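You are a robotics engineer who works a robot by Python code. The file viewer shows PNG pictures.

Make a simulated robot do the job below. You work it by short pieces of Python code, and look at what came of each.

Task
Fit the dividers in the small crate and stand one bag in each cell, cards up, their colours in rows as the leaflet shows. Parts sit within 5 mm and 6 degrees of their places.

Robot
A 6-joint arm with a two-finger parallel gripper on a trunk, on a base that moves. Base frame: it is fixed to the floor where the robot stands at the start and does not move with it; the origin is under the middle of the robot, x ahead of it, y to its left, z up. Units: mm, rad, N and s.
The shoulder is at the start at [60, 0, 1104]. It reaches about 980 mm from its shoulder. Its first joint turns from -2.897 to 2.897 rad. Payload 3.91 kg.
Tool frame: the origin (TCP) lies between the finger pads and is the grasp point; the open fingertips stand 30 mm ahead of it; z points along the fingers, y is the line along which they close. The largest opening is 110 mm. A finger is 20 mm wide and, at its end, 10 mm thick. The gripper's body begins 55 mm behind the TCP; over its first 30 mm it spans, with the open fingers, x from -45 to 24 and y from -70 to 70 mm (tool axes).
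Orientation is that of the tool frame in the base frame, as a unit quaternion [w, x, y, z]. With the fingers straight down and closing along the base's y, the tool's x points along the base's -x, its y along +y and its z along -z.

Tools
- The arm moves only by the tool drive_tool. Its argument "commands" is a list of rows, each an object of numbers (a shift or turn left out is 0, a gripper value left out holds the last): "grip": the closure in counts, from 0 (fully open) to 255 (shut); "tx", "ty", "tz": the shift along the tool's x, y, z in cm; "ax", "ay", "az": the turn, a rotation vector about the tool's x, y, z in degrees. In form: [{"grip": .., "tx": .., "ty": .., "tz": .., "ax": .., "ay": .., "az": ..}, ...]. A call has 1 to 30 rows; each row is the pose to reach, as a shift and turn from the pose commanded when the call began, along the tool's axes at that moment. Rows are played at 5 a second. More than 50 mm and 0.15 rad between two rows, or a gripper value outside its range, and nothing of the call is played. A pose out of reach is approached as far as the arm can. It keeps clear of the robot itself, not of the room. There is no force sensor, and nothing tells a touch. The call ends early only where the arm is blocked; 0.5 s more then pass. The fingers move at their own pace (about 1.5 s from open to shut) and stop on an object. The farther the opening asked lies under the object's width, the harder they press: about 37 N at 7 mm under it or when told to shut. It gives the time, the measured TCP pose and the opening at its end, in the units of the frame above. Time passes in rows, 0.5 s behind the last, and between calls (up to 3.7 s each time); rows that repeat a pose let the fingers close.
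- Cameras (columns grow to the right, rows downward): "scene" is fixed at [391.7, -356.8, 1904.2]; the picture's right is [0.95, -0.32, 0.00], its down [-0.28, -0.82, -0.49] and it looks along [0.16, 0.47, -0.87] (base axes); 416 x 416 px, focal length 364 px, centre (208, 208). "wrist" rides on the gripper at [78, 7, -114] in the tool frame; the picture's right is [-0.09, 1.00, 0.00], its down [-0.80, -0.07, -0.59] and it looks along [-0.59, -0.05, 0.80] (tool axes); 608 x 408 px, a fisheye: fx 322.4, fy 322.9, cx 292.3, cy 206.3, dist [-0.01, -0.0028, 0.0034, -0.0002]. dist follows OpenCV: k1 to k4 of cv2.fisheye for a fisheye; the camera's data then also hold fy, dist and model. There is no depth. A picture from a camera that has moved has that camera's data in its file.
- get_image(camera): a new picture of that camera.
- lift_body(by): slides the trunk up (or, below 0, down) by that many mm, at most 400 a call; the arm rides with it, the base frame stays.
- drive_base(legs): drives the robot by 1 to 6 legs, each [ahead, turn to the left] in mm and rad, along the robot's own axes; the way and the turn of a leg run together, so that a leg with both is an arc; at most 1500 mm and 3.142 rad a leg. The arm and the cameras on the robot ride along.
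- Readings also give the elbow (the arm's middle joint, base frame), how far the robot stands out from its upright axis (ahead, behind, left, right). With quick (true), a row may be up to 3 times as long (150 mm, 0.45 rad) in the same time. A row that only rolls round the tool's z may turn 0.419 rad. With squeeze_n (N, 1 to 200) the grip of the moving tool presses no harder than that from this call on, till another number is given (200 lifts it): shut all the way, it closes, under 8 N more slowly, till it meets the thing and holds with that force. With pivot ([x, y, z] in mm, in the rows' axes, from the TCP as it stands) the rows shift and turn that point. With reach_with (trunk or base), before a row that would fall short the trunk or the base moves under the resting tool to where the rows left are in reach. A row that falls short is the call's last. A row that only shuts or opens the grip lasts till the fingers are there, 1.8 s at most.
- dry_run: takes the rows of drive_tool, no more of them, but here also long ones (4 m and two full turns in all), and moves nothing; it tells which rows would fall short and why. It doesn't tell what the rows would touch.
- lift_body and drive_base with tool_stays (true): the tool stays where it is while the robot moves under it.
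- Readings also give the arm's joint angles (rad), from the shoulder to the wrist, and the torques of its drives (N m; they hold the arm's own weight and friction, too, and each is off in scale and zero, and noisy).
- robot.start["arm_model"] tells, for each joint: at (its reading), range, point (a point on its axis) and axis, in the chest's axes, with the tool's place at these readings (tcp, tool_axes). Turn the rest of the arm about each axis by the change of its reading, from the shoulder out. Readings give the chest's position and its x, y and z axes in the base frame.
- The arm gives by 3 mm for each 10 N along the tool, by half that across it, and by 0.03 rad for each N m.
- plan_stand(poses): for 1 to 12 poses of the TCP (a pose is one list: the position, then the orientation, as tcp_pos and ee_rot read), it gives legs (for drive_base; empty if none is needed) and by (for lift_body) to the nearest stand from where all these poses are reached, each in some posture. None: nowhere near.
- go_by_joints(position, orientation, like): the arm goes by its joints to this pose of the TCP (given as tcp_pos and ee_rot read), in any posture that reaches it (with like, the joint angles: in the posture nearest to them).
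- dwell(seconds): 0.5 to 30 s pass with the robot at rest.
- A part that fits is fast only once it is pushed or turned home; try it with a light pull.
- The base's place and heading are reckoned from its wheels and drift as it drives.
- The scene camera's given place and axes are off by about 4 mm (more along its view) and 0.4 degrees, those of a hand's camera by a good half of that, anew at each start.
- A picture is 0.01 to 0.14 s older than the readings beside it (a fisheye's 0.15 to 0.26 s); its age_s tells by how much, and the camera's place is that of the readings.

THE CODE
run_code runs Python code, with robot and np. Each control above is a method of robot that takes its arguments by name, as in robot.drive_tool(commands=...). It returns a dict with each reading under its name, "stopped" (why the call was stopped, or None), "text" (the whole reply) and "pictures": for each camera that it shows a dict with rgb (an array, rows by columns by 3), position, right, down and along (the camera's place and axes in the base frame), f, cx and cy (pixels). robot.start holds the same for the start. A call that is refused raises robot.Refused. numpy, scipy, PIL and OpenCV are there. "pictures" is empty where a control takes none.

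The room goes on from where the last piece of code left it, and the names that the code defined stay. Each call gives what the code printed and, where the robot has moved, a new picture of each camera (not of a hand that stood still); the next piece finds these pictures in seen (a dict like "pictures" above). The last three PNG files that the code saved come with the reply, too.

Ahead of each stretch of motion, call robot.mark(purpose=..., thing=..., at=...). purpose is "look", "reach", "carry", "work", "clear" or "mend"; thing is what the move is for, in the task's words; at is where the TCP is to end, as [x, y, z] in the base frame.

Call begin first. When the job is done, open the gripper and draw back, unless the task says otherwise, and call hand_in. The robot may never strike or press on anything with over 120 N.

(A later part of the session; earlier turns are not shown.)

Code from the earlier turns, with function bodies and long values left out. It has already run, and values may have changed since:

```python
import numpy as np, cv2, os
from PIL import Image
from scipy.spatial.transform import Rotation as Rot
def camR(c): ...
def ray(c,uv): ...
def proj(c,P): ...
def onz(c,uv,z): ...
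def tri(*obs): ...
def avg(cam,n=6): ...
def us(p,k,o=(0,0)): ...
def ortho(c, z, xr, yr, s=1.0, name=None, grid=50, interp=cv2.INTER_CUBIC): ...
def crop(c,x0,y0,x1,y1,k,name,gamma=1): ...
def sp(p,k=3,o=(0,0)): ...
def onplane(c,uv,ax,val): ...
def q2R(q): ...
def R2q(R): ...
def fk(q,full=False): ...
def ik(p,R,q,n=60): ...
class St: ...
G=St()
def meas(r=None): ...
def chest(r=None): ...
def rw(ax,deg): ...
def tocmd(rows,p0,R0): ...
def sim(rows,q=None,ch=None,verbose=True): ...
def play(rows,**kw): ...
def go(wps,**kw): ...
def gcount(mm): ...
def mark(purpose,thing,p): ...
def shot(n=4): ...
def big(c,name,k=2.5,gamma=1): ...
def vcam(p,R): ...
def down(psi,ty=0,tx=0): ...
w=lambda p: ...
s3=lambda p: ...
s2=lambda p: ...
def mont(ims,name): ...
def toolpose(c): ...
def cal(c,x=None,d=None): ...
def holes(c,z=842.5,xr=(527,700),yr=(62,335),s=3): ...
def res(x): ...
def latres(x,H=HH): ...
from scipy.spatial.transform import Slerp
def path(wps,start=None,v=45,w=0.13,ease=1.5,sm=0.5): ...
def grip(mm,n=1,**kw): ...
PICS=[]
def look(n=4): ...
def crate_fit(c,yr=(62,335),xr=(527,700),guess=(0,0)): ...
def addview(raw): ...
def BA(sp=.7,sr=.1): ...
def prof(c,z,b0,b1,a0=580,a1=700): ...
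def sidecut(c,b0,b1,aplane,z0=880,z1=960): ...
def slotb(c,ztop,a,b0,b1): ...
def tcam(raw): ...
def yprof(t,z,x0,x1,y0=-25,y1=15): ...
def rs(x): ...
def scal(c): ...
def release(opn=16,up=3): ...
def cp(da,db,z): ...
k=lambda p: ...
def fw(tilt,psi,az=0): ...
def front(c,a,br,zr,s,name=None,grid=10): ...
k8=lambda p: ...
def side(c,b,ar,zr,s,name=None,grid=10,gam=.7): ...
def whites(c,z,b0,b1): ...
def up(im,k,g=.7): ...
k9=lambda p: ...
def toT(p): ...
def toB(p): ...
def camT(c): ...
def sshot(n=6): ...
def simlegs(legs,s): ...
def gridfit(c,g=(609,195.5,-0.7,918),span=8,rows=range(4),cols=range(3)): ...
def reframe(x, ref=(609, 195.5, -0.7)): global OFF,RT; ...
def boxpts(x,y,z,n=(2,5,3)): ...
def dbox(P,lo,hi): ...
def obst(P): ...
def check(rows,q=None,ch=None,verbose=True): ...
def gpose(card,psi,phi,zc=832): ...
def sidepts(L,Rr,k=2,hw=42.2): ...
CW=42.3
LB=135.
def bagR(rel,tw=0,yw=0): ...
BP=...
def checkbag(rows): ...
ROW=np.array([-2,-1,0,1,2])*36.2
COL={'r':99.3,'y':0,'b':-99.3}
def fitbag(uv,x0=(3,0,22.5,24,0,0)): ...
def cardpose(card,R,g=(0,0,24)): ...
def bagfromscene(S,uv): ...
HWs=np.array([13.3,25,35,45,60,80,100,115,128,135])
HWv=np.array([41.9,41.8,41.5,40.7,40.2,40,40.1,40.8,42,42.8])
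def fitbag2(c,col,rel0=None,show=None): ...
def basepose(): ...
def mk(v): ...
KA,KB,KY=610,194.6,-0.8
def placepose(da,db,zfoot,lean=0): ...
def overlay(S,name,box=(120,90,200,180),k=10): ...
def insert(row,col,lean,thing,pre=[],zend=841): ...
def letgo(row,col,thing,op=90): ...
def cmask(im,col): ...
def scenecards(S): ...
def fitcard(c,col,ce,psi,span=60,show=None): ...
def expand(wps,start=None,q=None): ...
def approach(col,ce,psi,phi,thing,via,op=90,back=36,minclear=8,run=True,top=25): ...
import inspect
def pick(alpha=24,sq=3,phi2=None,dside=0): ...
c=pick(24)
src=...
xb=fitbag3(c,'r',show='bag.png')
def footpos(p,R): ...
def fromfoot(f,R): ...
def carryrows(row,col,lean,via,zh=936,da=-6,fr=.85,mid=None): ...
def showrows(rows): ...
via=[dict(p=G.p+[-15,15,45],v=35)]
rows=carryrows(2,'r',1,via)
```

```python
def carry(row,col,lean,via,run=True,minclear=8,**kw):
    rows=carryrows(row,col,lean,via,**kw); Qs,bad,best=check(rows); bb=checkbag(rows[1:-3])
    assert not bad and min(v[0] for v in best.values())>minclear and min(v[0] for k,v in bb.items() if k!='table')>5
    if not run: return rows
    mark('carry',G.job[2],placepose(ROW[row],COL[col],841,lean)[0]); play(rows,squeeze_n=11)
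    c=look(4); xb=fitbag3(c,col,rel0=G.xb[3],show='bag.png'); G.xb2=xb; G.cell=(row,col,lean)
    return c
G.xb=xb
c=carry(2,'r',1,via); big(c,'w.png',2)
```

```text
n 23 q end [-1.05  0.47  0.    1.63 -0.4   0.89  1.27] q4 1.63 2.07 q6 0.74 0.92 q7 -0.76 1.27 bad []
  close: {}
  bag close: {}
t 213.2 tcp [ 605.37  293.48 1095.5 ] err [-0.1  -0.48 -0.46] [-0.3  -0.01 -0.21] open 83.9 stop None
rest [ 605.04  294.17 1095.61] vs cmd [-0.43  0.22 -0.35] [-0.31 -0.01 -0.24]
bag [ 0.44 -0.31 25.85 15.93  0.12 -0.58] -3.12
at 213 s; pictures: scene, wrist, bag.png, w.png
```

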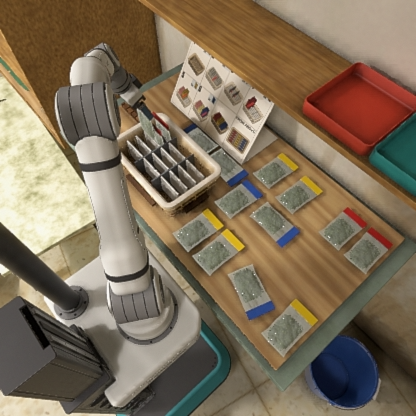

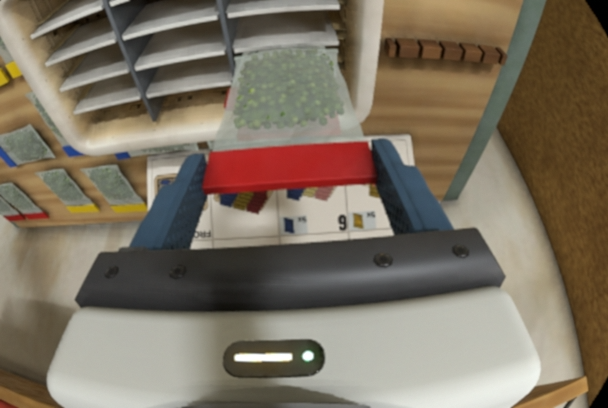

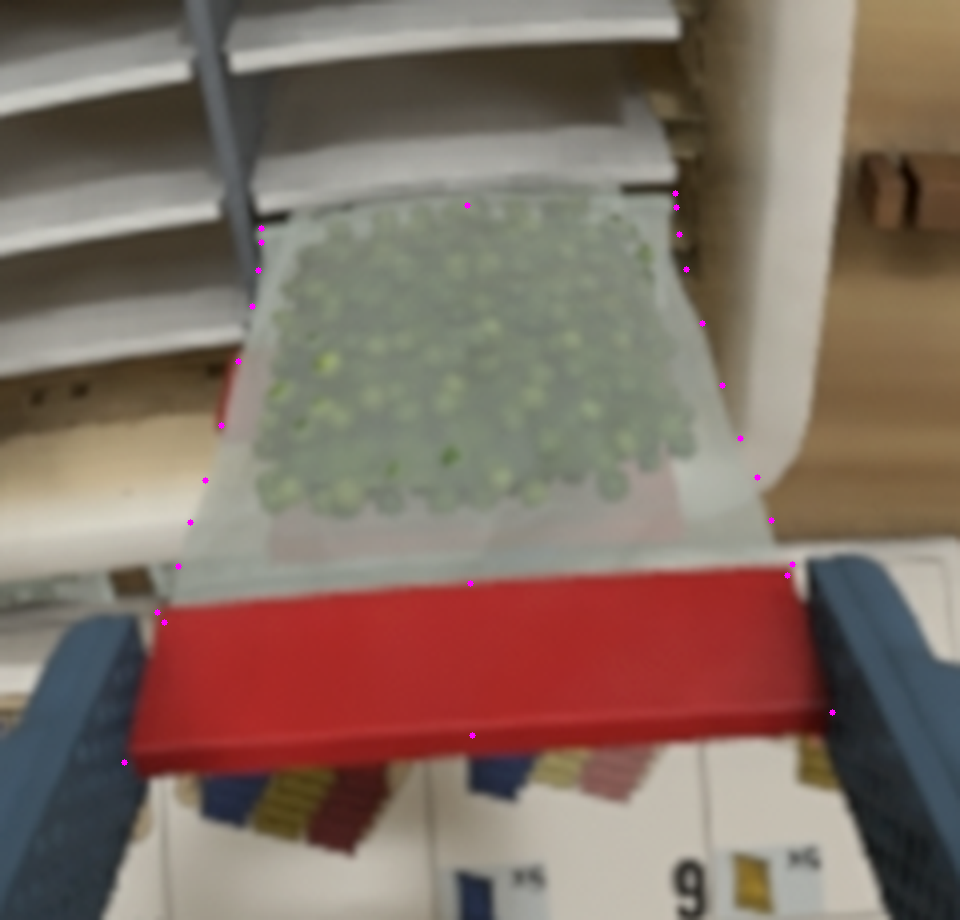

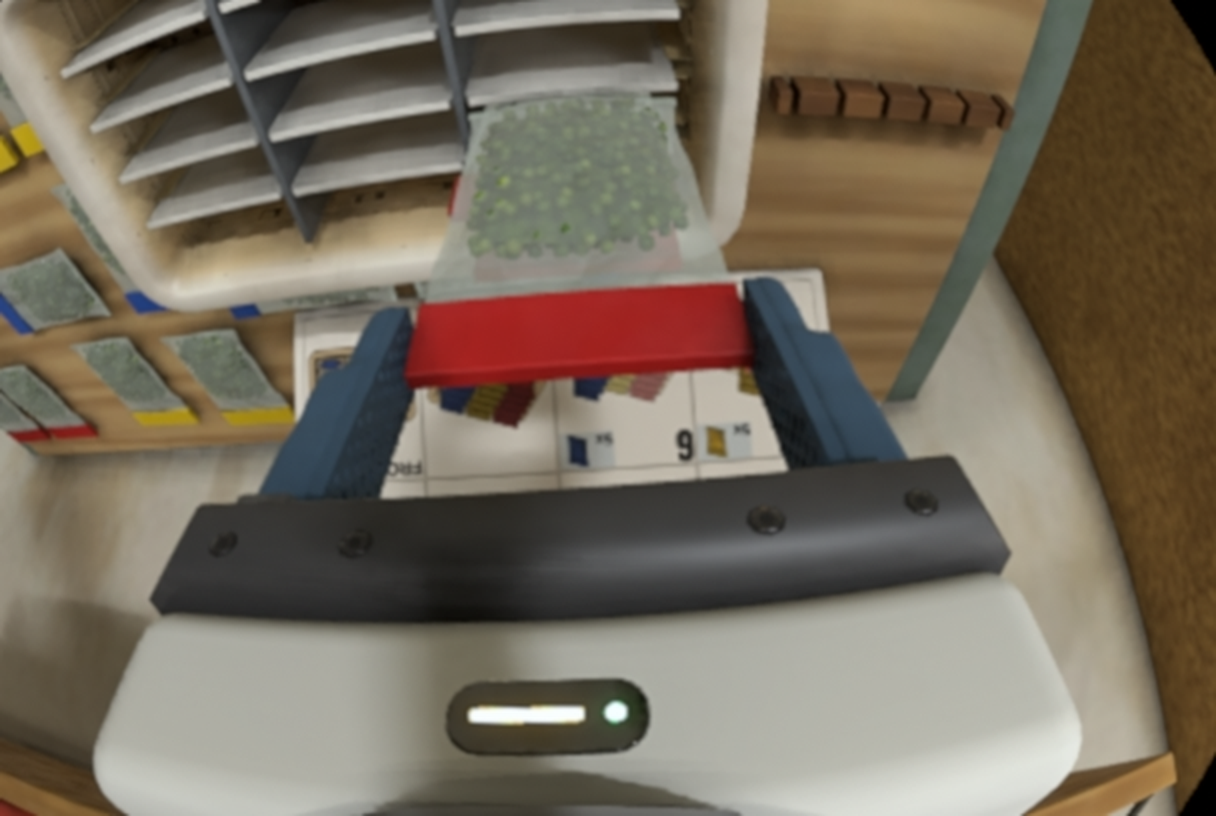

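```python
g=gridfit(c,span=6,rows=range(1,4),cols=range(2))
print(KA,KB,KY)
xb=G.xb2.copy(); xb[5]=-0.2; xb[1]=-.1; xb[4]=.6; G.bag=(xb[:3],bagR(*xb[3:]))
h,Rh=placepose(ROW[2],COL['r'],928,1); print(h,G.p,footpos(G.p,G.R))
Sx=sshot(3); overlay(Sx,'o.png')
```

```text
grid [609.5  193.65  -0.96 916.08] -104.0
610 194.6 -0.8
[ 608.51  294.05 1088.08] [ 605.48  293.95 1095.96] [624.47 294.41 936.97]
at 213 s; pictures: o.png
```

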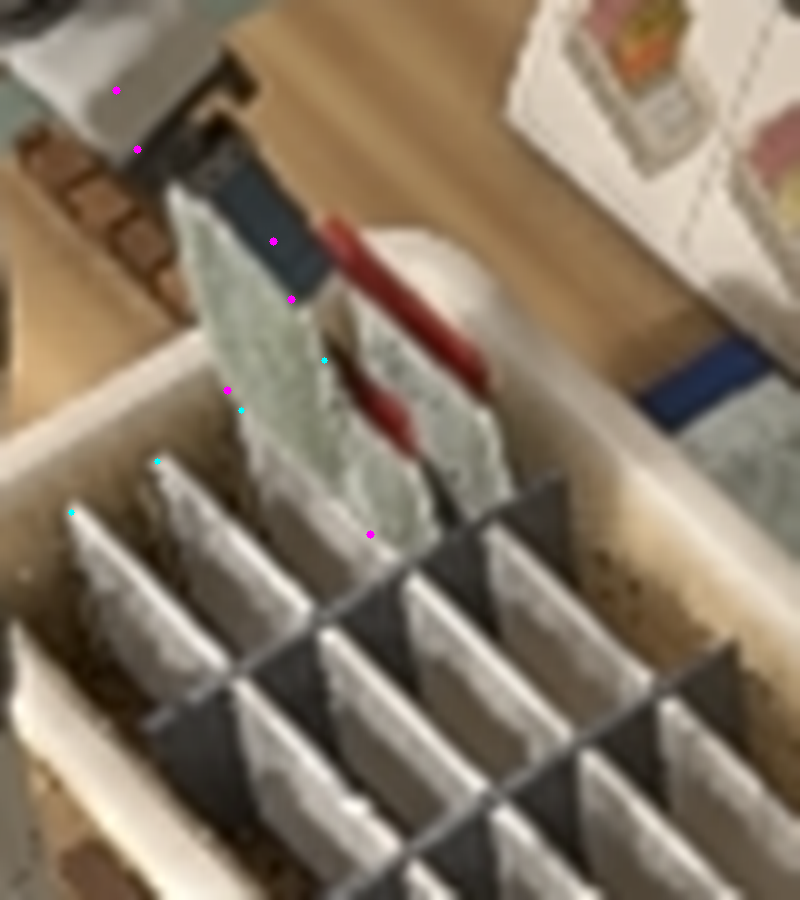

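```python
insert(2,'r',1,'red bag',pre=[dict(p=h,R=Rh,v=10,w=.06),dict(p=h-[0,0,8],v=10)])
c=look(4); xb3=fitbag3(c,'r',rel0=xb[3],show='bag.png'); big(c,'w.png',2)
```

```text
n 10 q end [-1.02  0.61  0.    1.67 -0.33  0.76  1.25] q4 1.59 1.67 q6 0.76 0.93 q7 1.18 1.25 bad []
  close: {}
t 215.5 tcp [ 608.33  293.05 1001.4 ] err [-0.19 -1.    0.32] [-0.16 -0.23  0.17] open 83.9 stop None
[-0.23, -20.88, -1.72, -5.3, -0.4, -0.2, 0.07]
rest [ 608.65  293.25 1002.45] vs cmd [ 0.14 -0.8   1.38] [-0.12 -0.19  0.15]
bag [ 2.17  0.47 23.07 14.25  0.98 -0.16] -2.42
at 216 s; pictures: scene, wrist, bag.png, w.png
```

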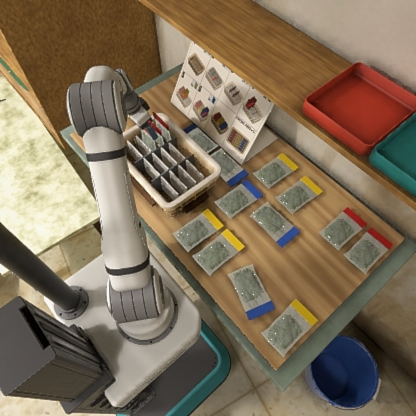

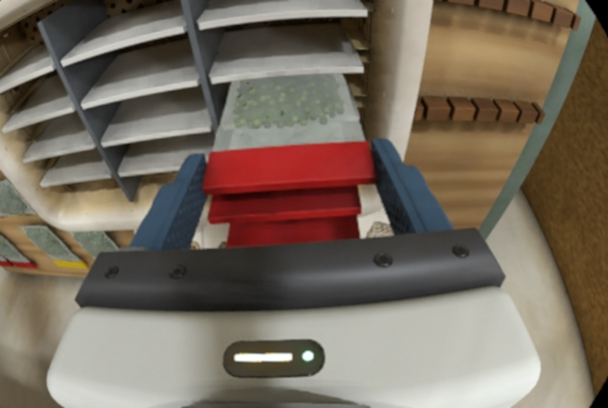

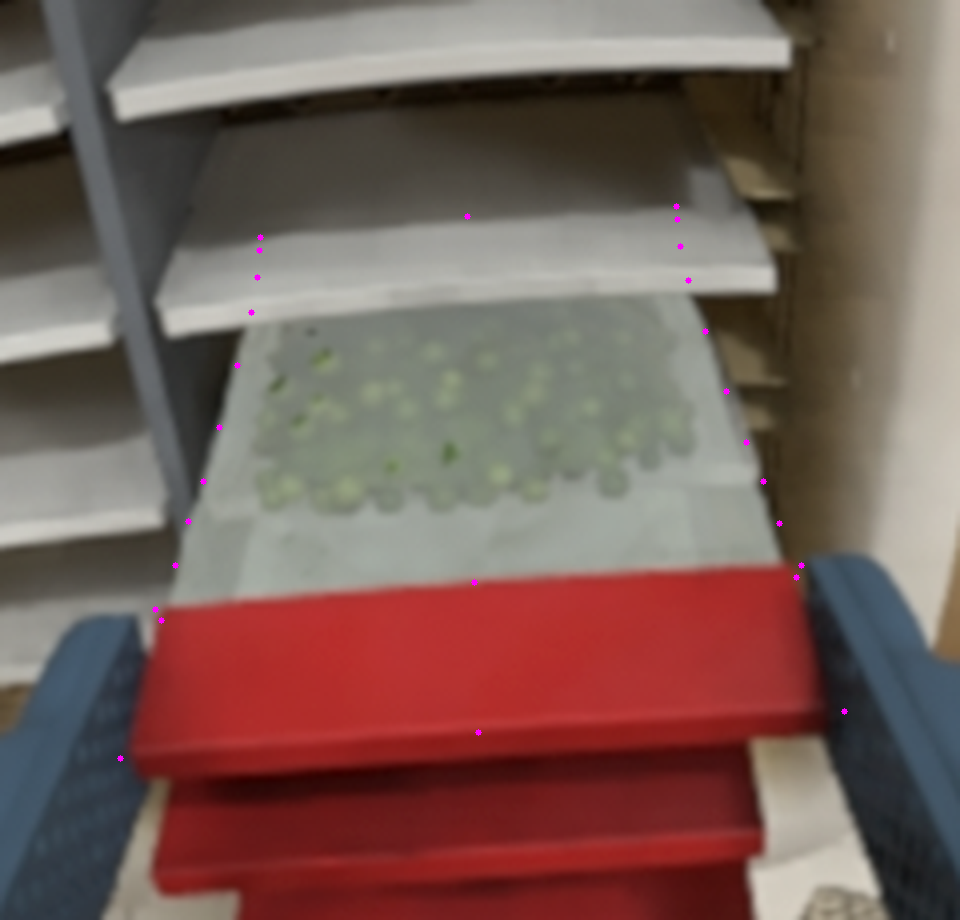

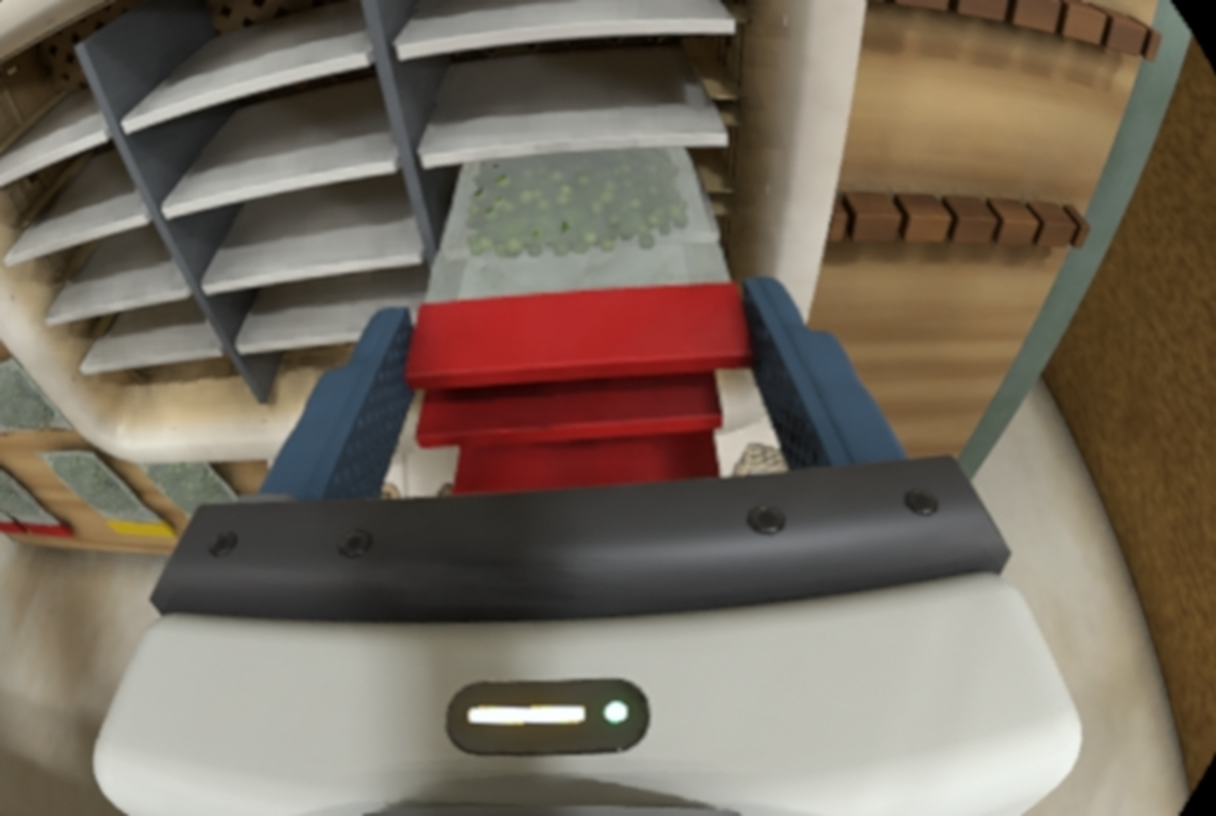

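```python
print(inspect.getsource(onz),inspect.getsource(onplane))
def Z(u,v): return np.array([(u-2)/4+170,(v-2)/4])
def loc(P): return np.r_[rw('z',-KY)[:2,:2]@(P[:2]-[KA,KB]),P[2]].round(1)
def zfromwidth(c,uL,uR,w=84.4):
    from scipy.optimize import brentq
    f=lambda z: np.linalg.norm(onz(c,uL,z)-onz(c,uR,z))-w
    z=brentq(f,850,1050); A,B=onz(c,uL,z),onz(c,uR,z); return loc((A+B)/2),np.degrees(np.arctan2(*(A-B)[[0,1]]))
print('held',zfromwidth(c,Z(131,752),Z(826,710)))
print('R2',zfromwidth(c,Z(155,874),Z(764,828)))
for u in (Z(238,905),Z(750,880)): print('R1',loc(onplane(c,u,cp(72.4-7,0,950),np.array([1,0,0.]))))
```

```text
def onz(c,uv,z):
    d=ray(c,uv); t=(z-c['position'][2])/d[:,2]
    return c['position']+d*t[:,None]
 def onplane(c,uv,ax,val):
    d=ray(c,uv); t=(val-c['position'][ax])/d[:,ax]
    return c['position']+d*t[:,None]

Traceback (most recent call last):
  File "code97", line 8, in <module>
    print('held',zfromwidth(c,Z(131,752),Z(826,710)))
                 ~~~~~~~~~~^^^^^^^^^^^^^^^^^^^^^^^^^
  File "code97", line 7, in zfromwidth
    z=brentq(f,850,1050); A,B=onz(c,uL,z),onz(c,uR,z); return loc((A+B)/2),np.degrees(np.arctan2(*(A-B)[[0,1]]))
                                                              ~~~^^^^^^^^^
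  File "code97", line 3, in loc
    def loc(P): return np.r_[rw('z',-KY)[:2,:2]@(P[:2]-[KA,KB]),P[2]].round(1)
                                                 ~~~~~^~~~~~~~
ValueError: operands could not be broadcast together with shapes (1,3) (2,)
at 216 s; pictures: none, as the robot has not moved
```

```python
def loc(P): P=np.ravel(P); return np.r_[rw('z',-KY)[:2,:2]@(P[:2]-[KA,KB]),P[2]].round(1)
def zfromwidth(c,uL,uR,w=84.4):
    from scipy.optimize import brentq
    f=lambda z: np.linalg.norm(onz(c,uL,z)-onz(c,uR,z))-w
    z=brentq(f,850,1050); A,B=onz(c,uL,z)[0],onz(c,uR,z)[0]; return loc((A+B)/2),np.degrees(np.arctan2(*(B-A)[[0,1]])).round(1)
print('held',zfromwidth(c,Z(131,752),Z(826,710)))
print('R2',zfromwidth(c,Z(155,874),Z(764,828)))
for u in (Z(238,905),Z(750,880)): print('R1',loc(onplane(c,u,0,610+72.4-7)))
for u in (Z(158,305),Z(775,268)): print('div',loc(onz(c,u,919)))
```

```text
held (array([  3.2,  98.3, 988.3]), np.float64(1.2))
R2 (array([ 29.5,  93.4, 986.2]), np.float64(-0.5))
R1 [ 64.7  53.5 967.6]
R1 [ 63.5 139.2 969.6]
div [-21.3  53.5 919. ]
div [-19.5 145.8 919. ]
at 216 s; pictures: none, as the robot has not moved
```

```python
letgo(2,'r','red bag')
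c=look(4); Image.fromarray(up(c['rgb'][60:260,170:410],5,.9)).save('w.png')
```

```text
t 216.4 tcp [609.48 294.85 999.3 ] err [ 0.97  0.8  -1.78] [-0.16 -0.23  0.17] open 89.8 stop None
rest [ 609.69  293.13 1000.08] vs cmd [ 1.18 -0.91 -0.99] [-0.15 -0.2   0.22]
at 217 s; pictures: scene, wrist, w.png
```

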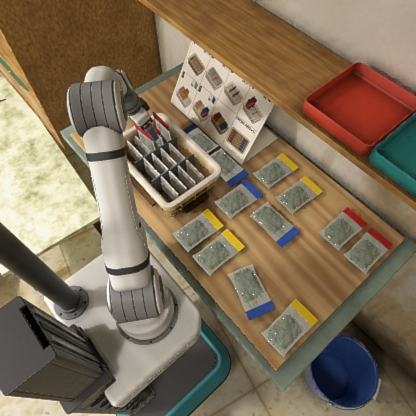

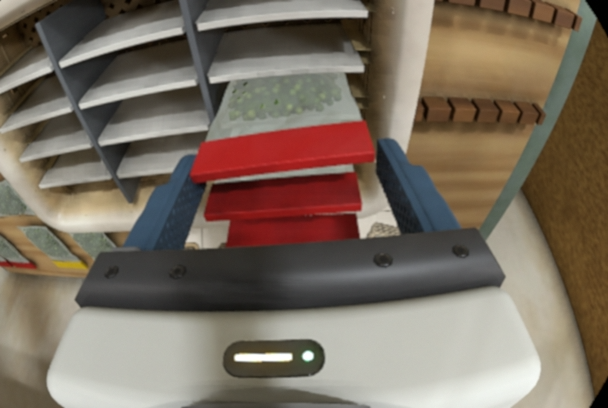

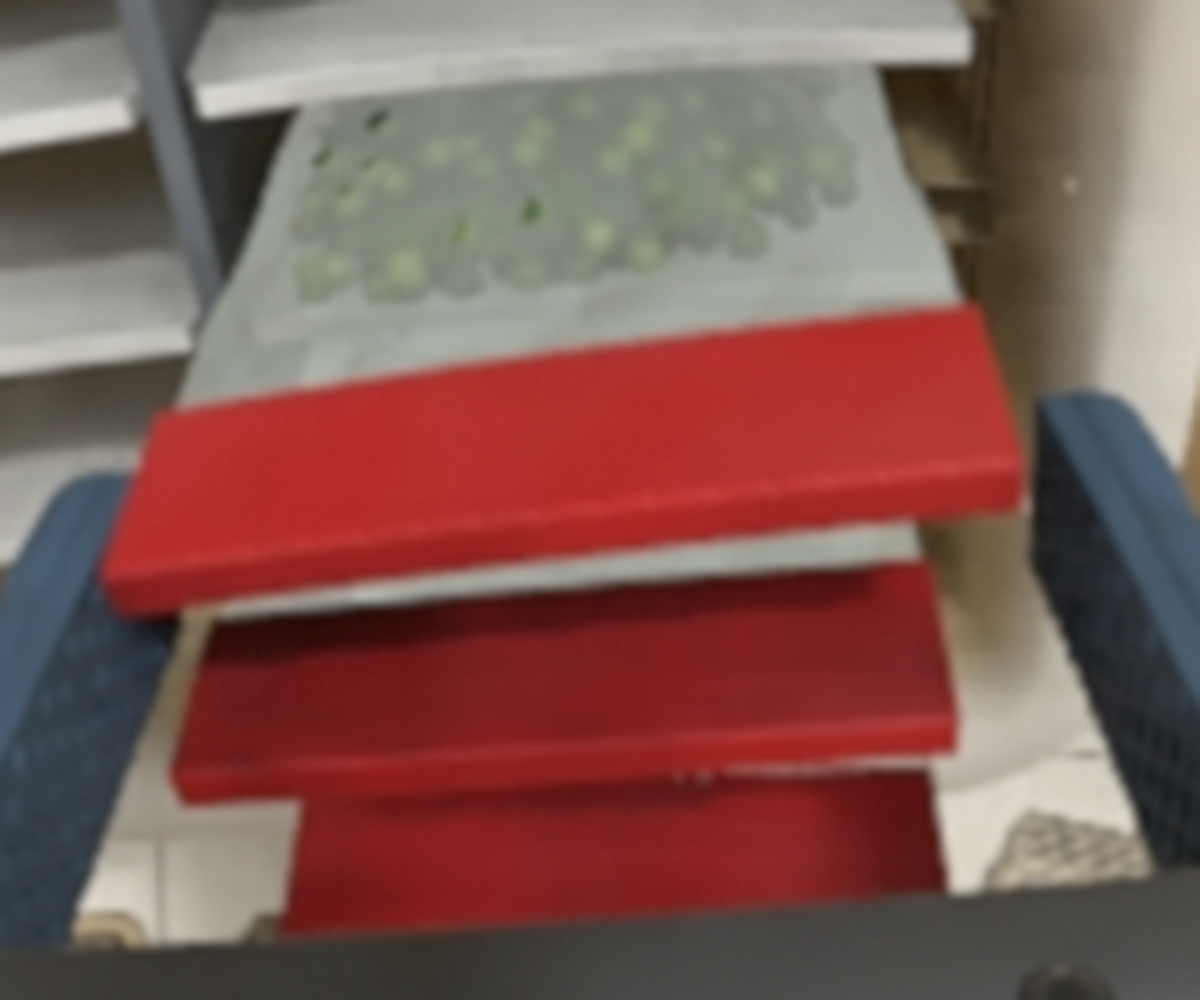

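```python
c=look(4); Image.fromarray(up(c['rgb'][60:260,170:410],5,.9)).save('w.png')
def Z5(u,v): return np.array([(u-2.5)/5+170,(v-2.5)/5+60])
from scipy.optimize import least_squares
def cardpnp(c,uv,x0):
    # near face corners: top-left, top-right, bottom-left, bottom-right (left = -b)
    M=np.array([[-2,-42.2,13.3],[-2,42.2,13.3],[-2,-42.2,-13.3],[-2,42.2,-13.3]])[:len(uv)]
    def W(x,M): return M@(rw('z',KY+x[5])@rw('y',x[3])@rw('x',x[4])).T+cp(*x[:3])
    o=least_squares(lambda x:np.r_[(proj(c,W(x,M))-uv).ravel(),(x[2]-976)/4],x0); print('card da,db,z,lean,roll,yaw',o.x.round(1),'res',np.abs(o.fun).max().round(2),'mid',loc(W(o.x,np.array([[0,0,-60.]]))),'foot',loc(W(o.x,np.array([[0,0,-135.]])))); return o.x
cardpnp(c,np.array([Z5(100,575),Z5(1022,455),Z5(155,413),Z5(975,303)]),[0,99,976,0,0,0])
cardpnp(c,np.array([Z5(172,770),Z5(958,712),Z5(212,620),Z5(932,562)]),[30,99,976,0,0,0])
Sx=sshot(3); Image.fromarray(up(Sx['rgb'][90:180,120:200],10,.9)).save('o.png')
```

```text
rest [ 609.69  293.13 1000.08] vs cmd [ 1.18 -0.91 -0.99] [-0.15 -0.2   0.22]
card da,db,z,lean,roll,yaw [ -7.5  95.3 974.8  -6.3   0.4   4.8] res 0.7 mid [ -1.   96.3 915.2] foot [  7.1  97.5 840.6]
card da,db,z,lean,roll,yaw [ 27.   93.  974.1  -9.8   1.1   2.3] res 0.94 mid [ 37.2  94.6 915. ] foot [ 49.9  96.6 841.1]
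at 217 s; pictures: w.png, o.png
```

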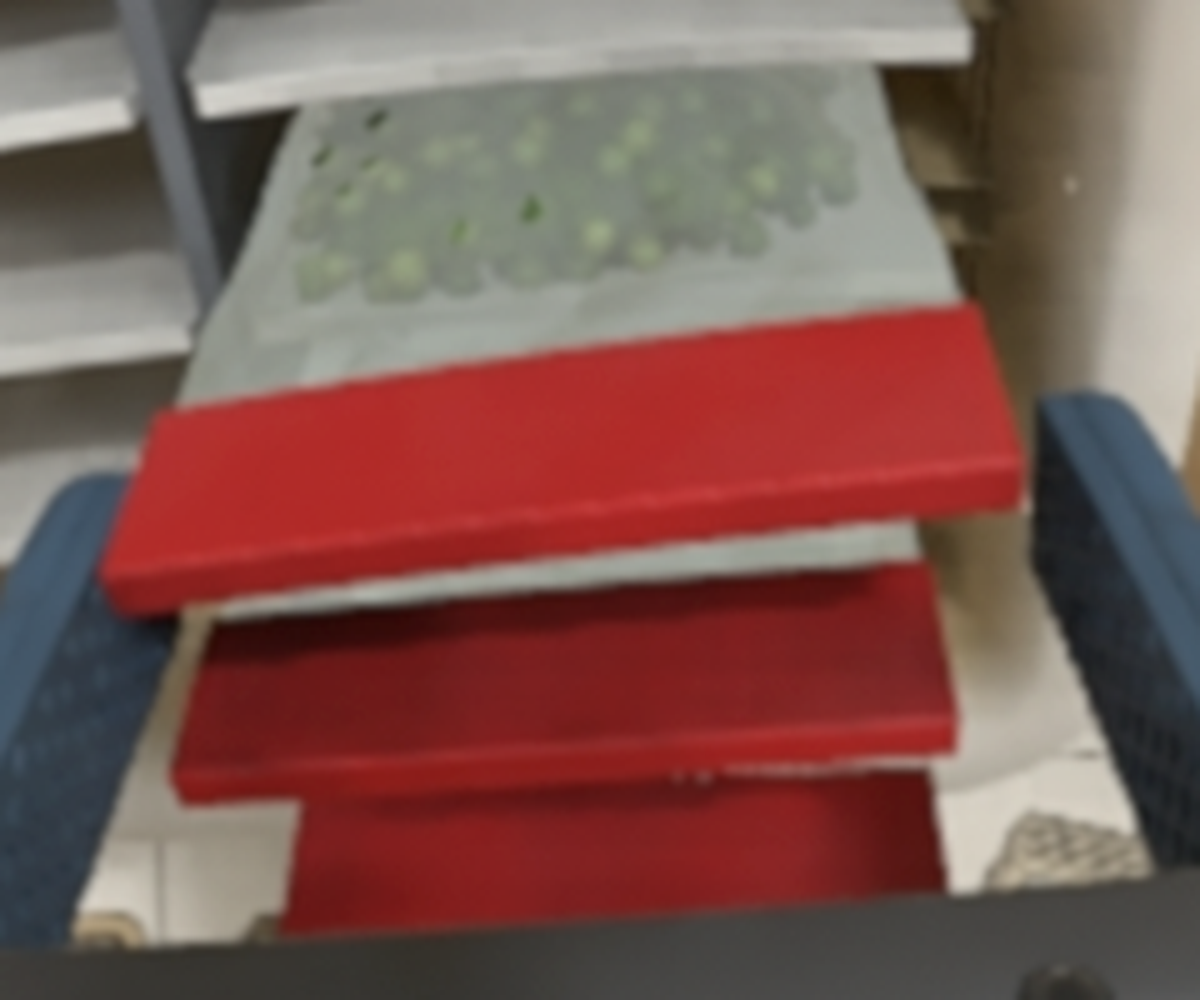

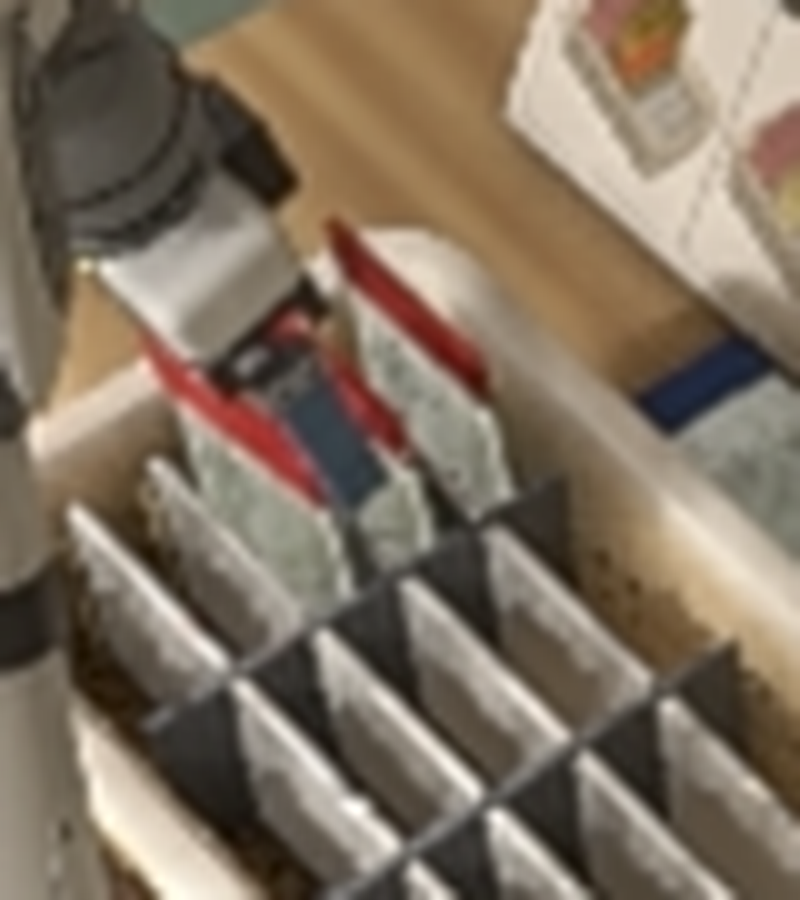

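```python
p=G.p+[-4,0,42]; mark('clear','red bag',p)
go([dict(p=p+[0,0,-4],v=22),dict(p=p,v=5)])
c=look(4); Image.fromarray(up(c['rgb'][40:240,170:410],5,.9)).save('w.png')
Sx=sshot(3); Image.fromarray(up(Sx['rgb'][90:180,120:200],10,.9)).save('o.png')
```

```text
t 217.6 tcp [ 604.24  294.68 1042.4 ] err [-0.27  0.64 -0.68] [-0.14 -0.12  0.17] open 89.8 stop None
rest [ 604.76  294.35 1043.49] vs cmd [0.25 0.3  0.41] [-0.11 -0.21  0.23]
at 218 s; pictures: scene, wrist, w.png, o.png
```

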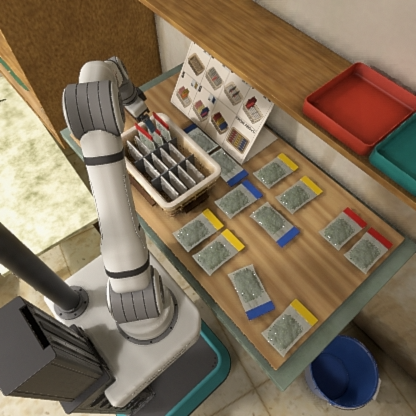

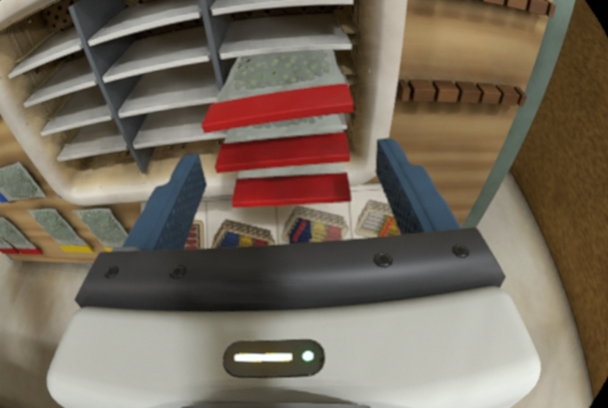

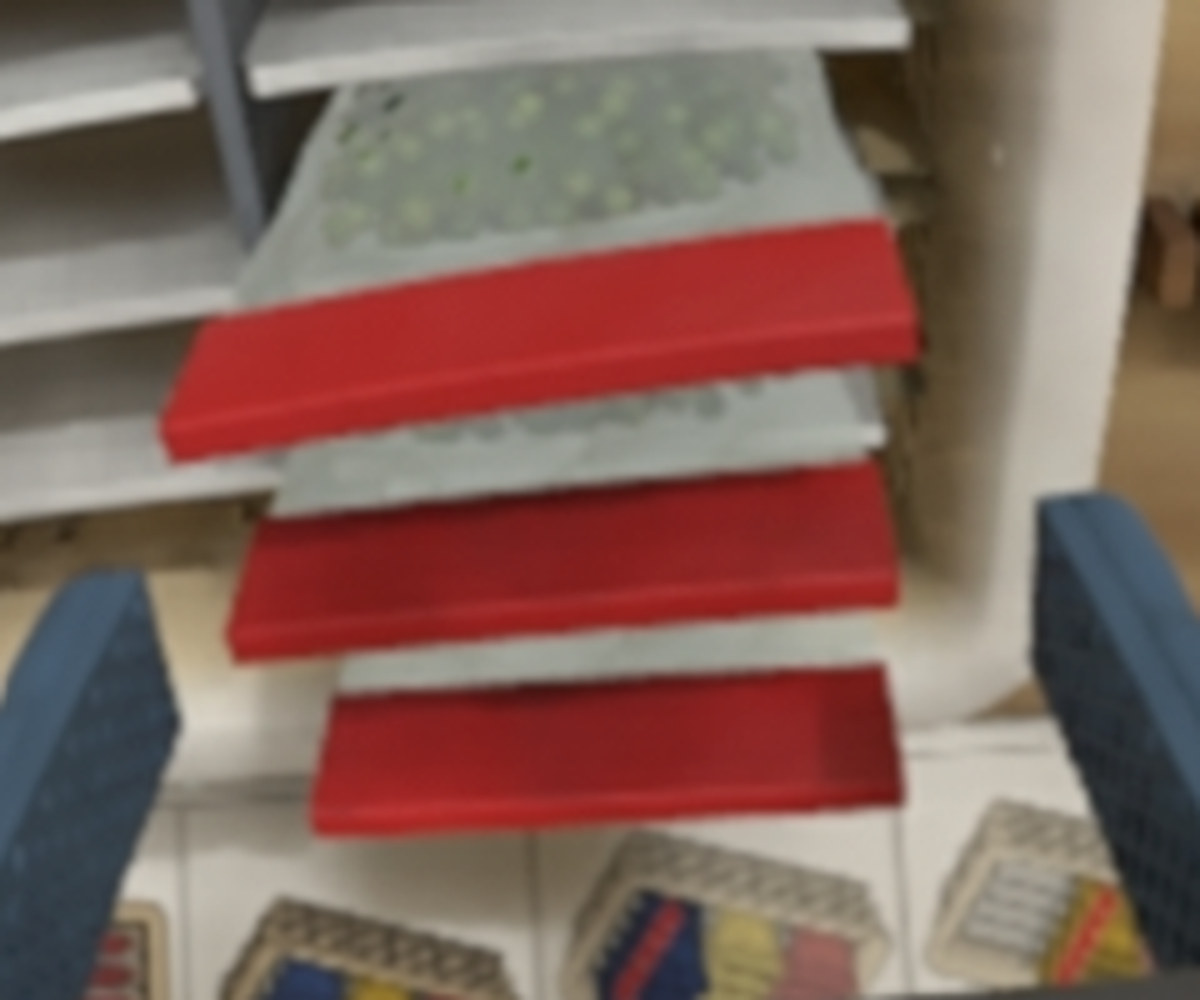

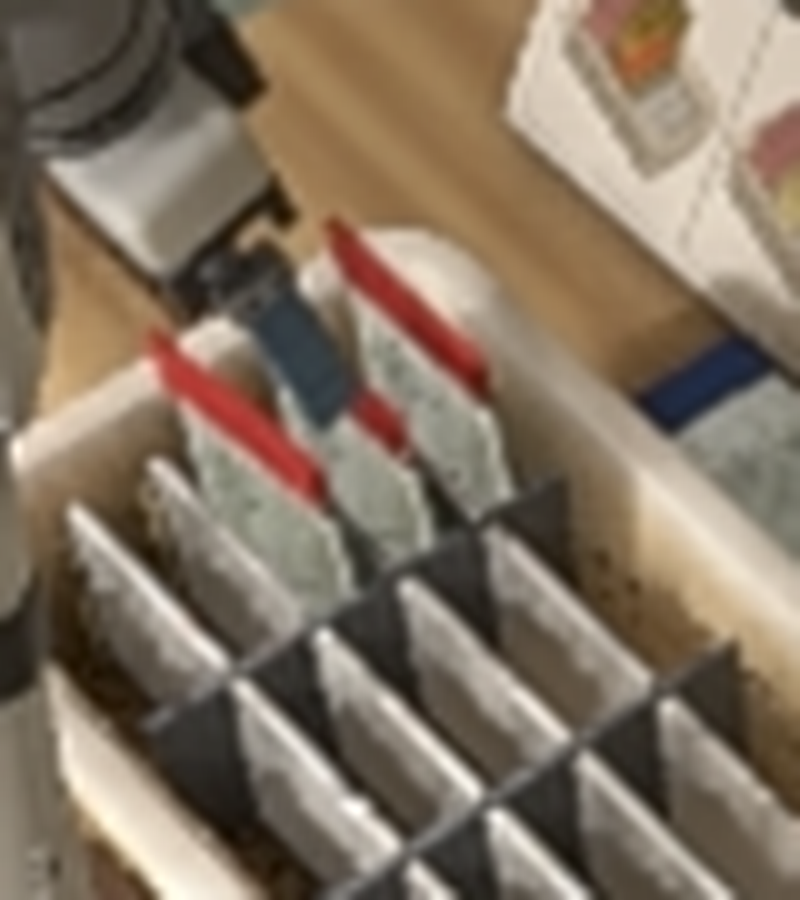

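```python
def Z5(u,v,y0=40): return np.array([(u-2.5)/5+170,(v-2.5)/5+y0])
x3=cardpnp(c,np.array([Z5(159,425),Z5(920,315),Z5(203,320),Z5(885,219)]),[0,99,976,0,0,0])
x2=cardpnp(c,np.array([Z5(226,636),Z5(900,573),Z5(258,520),Z5(876,460)]),[30,99,976,0,0,0])
x1=cardpnp(c,np.array([Z5(311,815),Z5(905,785),Z5(331,697),Z5(885,664)]),[60,99,976,0,0,0])
for u in (Z5(248,70),Z5(905,18)): print('div',loc(onz(c,u,919)))
v=up(Sx['rgb'][90:180,120:200],10,.9).copy()
for x in (x1,x2,x3):
    M=np.array([[0,i*42.2,j*13.3] for i in(-1,1) for j in(-1,1)]+[[0,-41.5,-35],[0,-40.2,-60]])
    for u in proj(Sx,M@(rw('z',KY+x[5])@rw('y',x[3])@rw('x',x[4])).T+cp(*x[:3])): cv2.circle(v,tuple(((u-[120,90]+.5)*10).astype(int).tolist()),4,(255,0,255),-1)
Image.fromarray(v).save('o.png')
```

```text
card da,db,z,lean,roll,yaw [-10.   94.2 976.7  -6.9  -0.3   4.4] res 0.33 mid [ -2.8  94.5 917.2] foot [  6.2  94.8 842.7]
card da,db,z,lean,roll,yaw [ 25.6  93.9 976.7  -7.1   0.6   2.2] res 0.47 mid [ 32.9  94.7 917.2] foot [ 42.1  95.8 842.8]
card da,db,z,lean,roll,yaw [ 63.9  97.  976.5  -6.7   0.9   0.1] res 0.43 mid [ 70.8  97.9 916.9] foot [ 79.5  99.1 842.4]
div [-21.6  53.4 919. ]
div [-21.8 146.2 919. ]
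at 218 s; pictures: o.png
```

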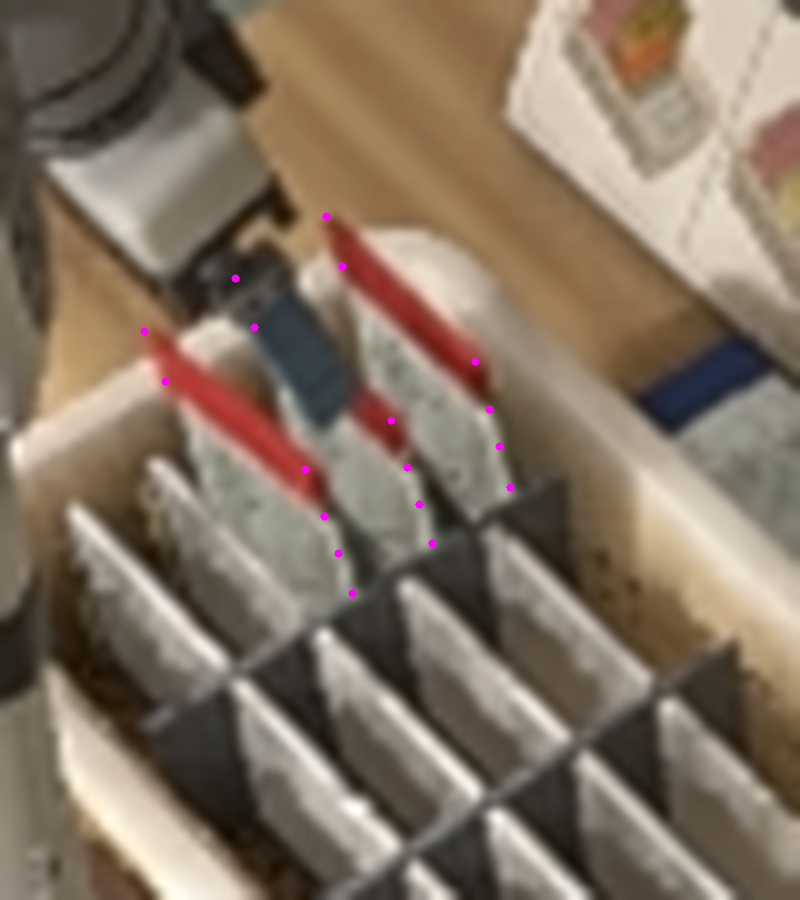

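```python
print(len(PICS))
ch=cal(PICS[-4]); ct=cal(PICS[-6]); cl=cal(PICS[-7])
print([toolpose(k)[0].round() for k in PICS[-7:]])
mont_=np.hstack([up(k['rgb'][0:200,200:380],4,1.1) for k in (cl,ch,c)]); Image.fromarray(mont_).save('m.png')
print('held pnp'); cardpnp(ch,np.array([Z(131,752),Z(826,710),Z(162,606),Z(790,567)]),[0,99,976,0,0,0])
```

```text
60
[array([ 742., -325.,  892.]), array([ 746., -357.,  918.]), array([ 605.,  294., 1096.]), array([ 609.,  293., 1002.]), array([ 610.,  293., 1000.]), array([ 610.,  293., 1000.]), array([ 605.,  294., 1043.])]
held pnp
card da,db,z,lean,roll,yaw [  4.8  98.4 975.4   0.1   0.3  -0.2] res 0.38 mid [  4.6  98.7 915.4] foot [  4.5  99.2 840.4]
at 218 s; pictures: none, as the robot has not moved
```

```python
Image.fromarray(up(cl['rgb'][0:180,210:380],6,1.1)).save('m1.png')
Image.fromarray(up(ch['rgb'][40:220,190:390],6,1.1)).save('m2.png')
Image.fromarray(up(c['rgb'][20:150,190:390],6,1.1)).save('m3.png')
```

```text
at 218 s; pictures: m1.png, m2.png, m3.png
```

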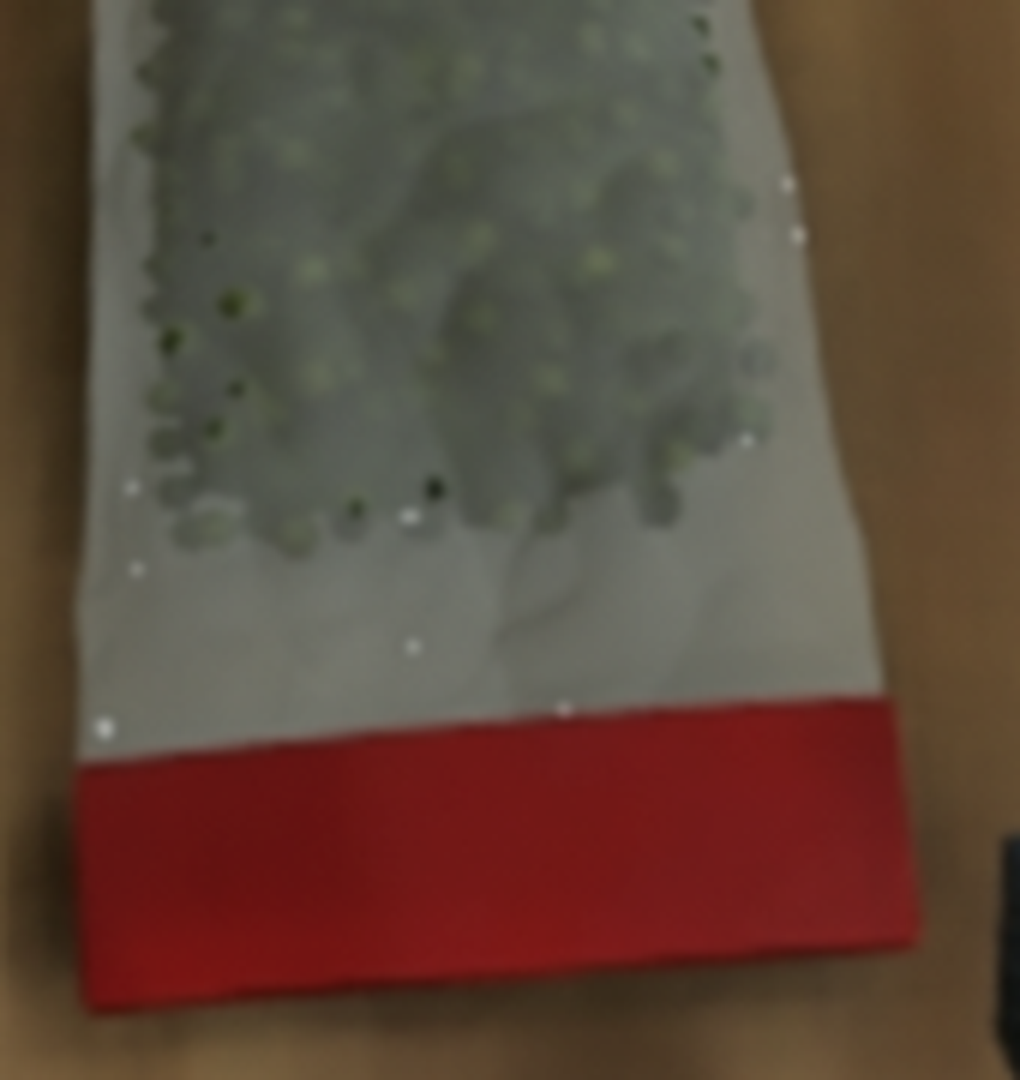

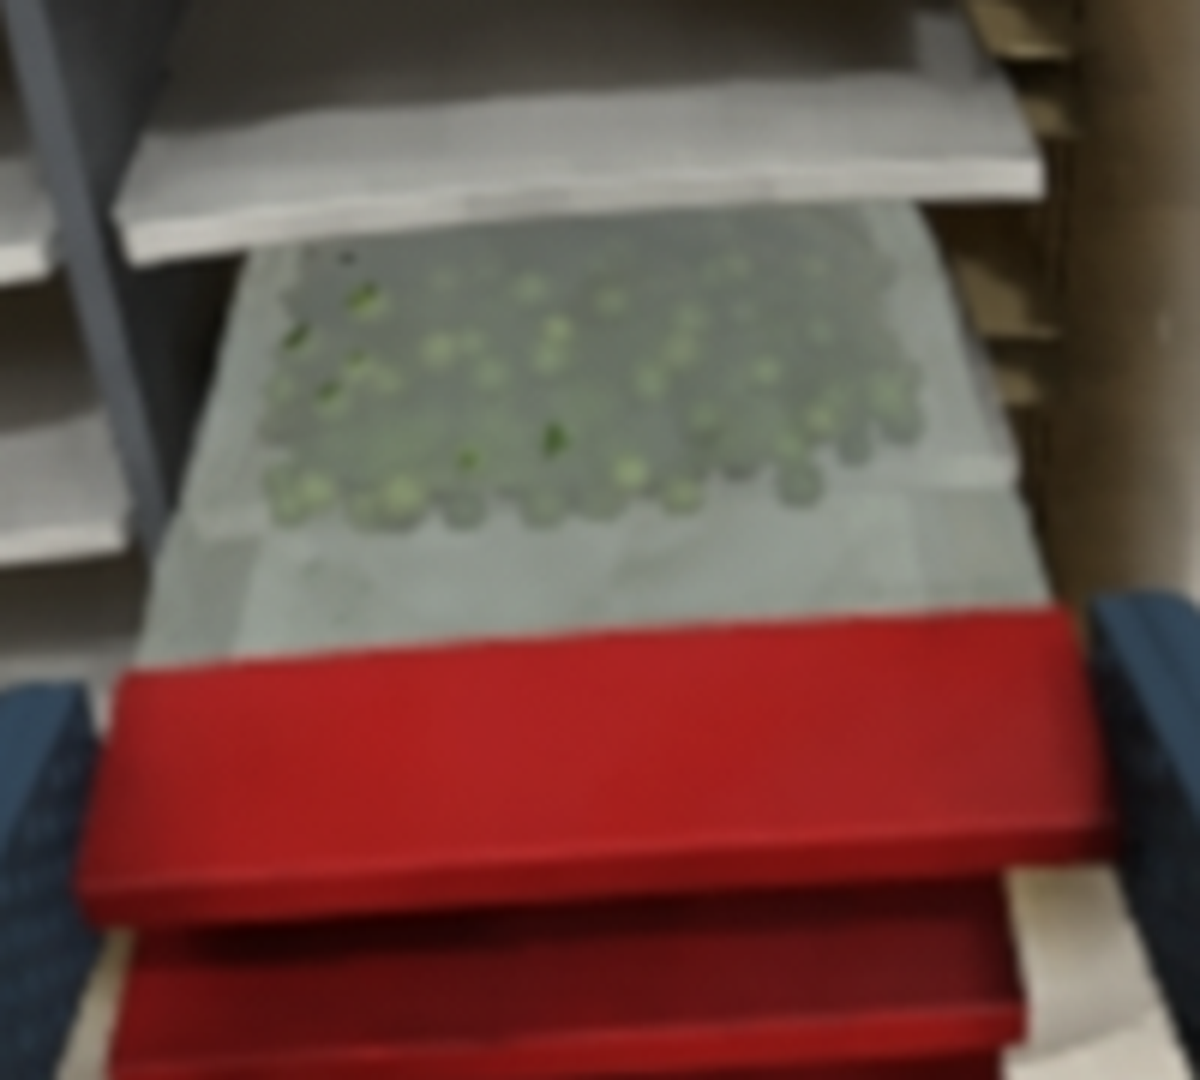

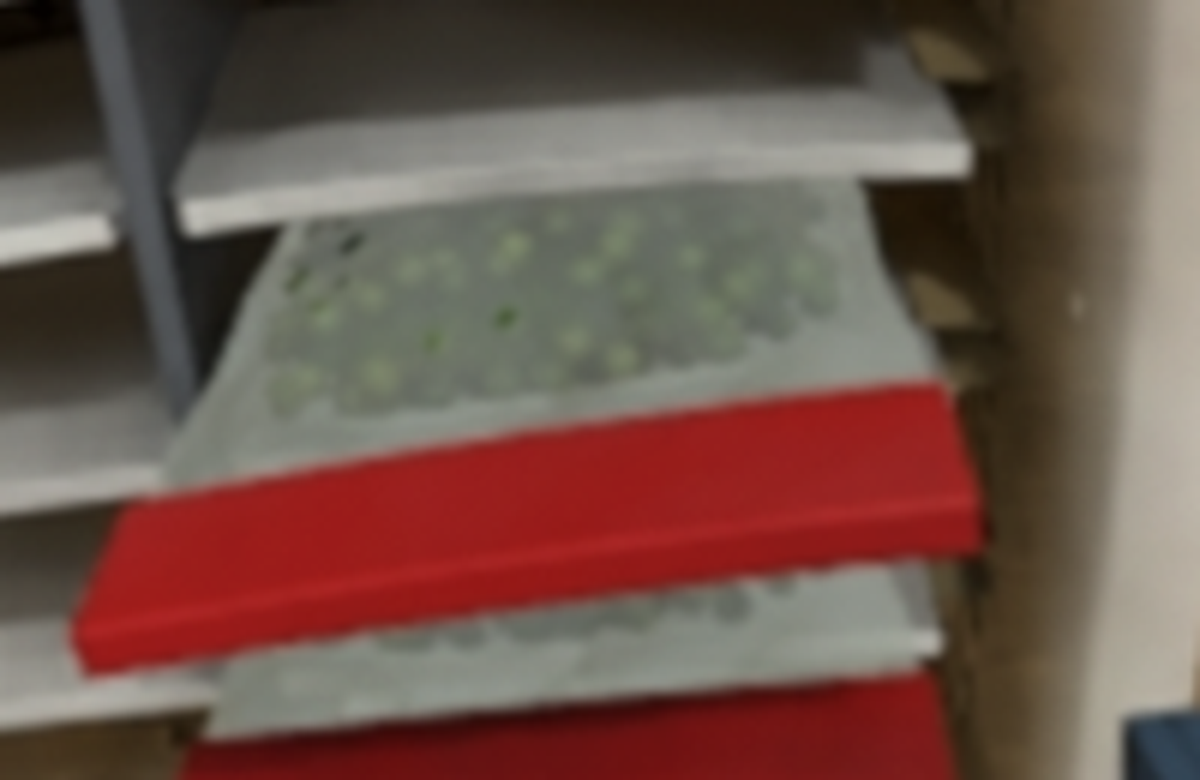

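```python
def U(pts,o): return (np.array(pts,float)-3)/6+o
F1=U([(231,303),(171,340),(214,428),(355,508),(434,488),(88,1003),(921,935),(76,766),(893,695)],[210,0])
F2=U([(362,294),(297,336),(328,390),(468,459),(553,439),(76,890),(1115,826),(122,674),(1064,606)],[190,40])
F3=U([(350,242),(297,280),(317,304),(432,340),(504,317),(71,628),(982,500),(124,505),(942,381)],[190,20])
Mc=np.array([[-2,-42.2,13.3],[-2,42.2,13.3],[-2,-42.2,-13.3],[-2,42.2,-13.3]])
def Ws(x,M): return M@(rw('z',KY+x[5])@rw('y',x[3])@rw('x',x[4])).T+cp(*x[:3])
def Wl(x,M): return M@(rw('z',x[5]+180)@rw('y',90+x[3])@rw('x',x[4])).T+x[:3]
def res(x):
    M=np.r_[x[18:].reshape(5,3),Mc]
    return np.r_[(proj(cl,Wl(x[:6],M))-F1).ravel(),(proj(ch,Ws(x[6:12],M))-F2).ravel(),(proj(c,Ws(x[12:18],M))-F3).ravel(),(x[9]-1)/3]
x0=np.r_[745,-362,842.5,0,0,276,4,98,975,1,0,0,-10,94,976,-6,0,4,[-10,-25,-70,-6,-32,-62,-8,-25,-52,-8,-10,-44,-8,0,-45]]
o=least_squares(res,x0); print(np.abs(o.fun).max()); print(o.x[:18].reshape(3,6).round(1)); print(o.x[18:].reshape(5,3).round(1))
for k in(6,12): print('foot',loc(Ws(o.x[k:k+6],np.array([[0,0,-135.]]))),'mid',loc(Ws(o.x[k:k+6],np.array([[0,0,-75.]]))))
```

```text
0.8350863984446733
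[[ 745.  -364.1  840.1   -3.6 1412.8 1689.8]
 [   5.    98.1  975.4    0.2    0.7    0.6]
 [ -10.1   94.1  976.8   -6.4    1.     5. ]]
[[ -9.2 -23.3 -64.1]
 [ -6.1 -30.6 -62.2]
 [ -7.  -25.8 -49. ]
 [ -3.9 -11.5 -38.7]
 [ -4.9  -3.  -39.6]]
foot [  4.5  99.6 840.4] mid [  4.7  98.9 900.4]
foot [  4.6  97.8 842.7] mid [ -2.   96.1 902.3]
at 218 s; pictures: none, as the robot has not moved
```

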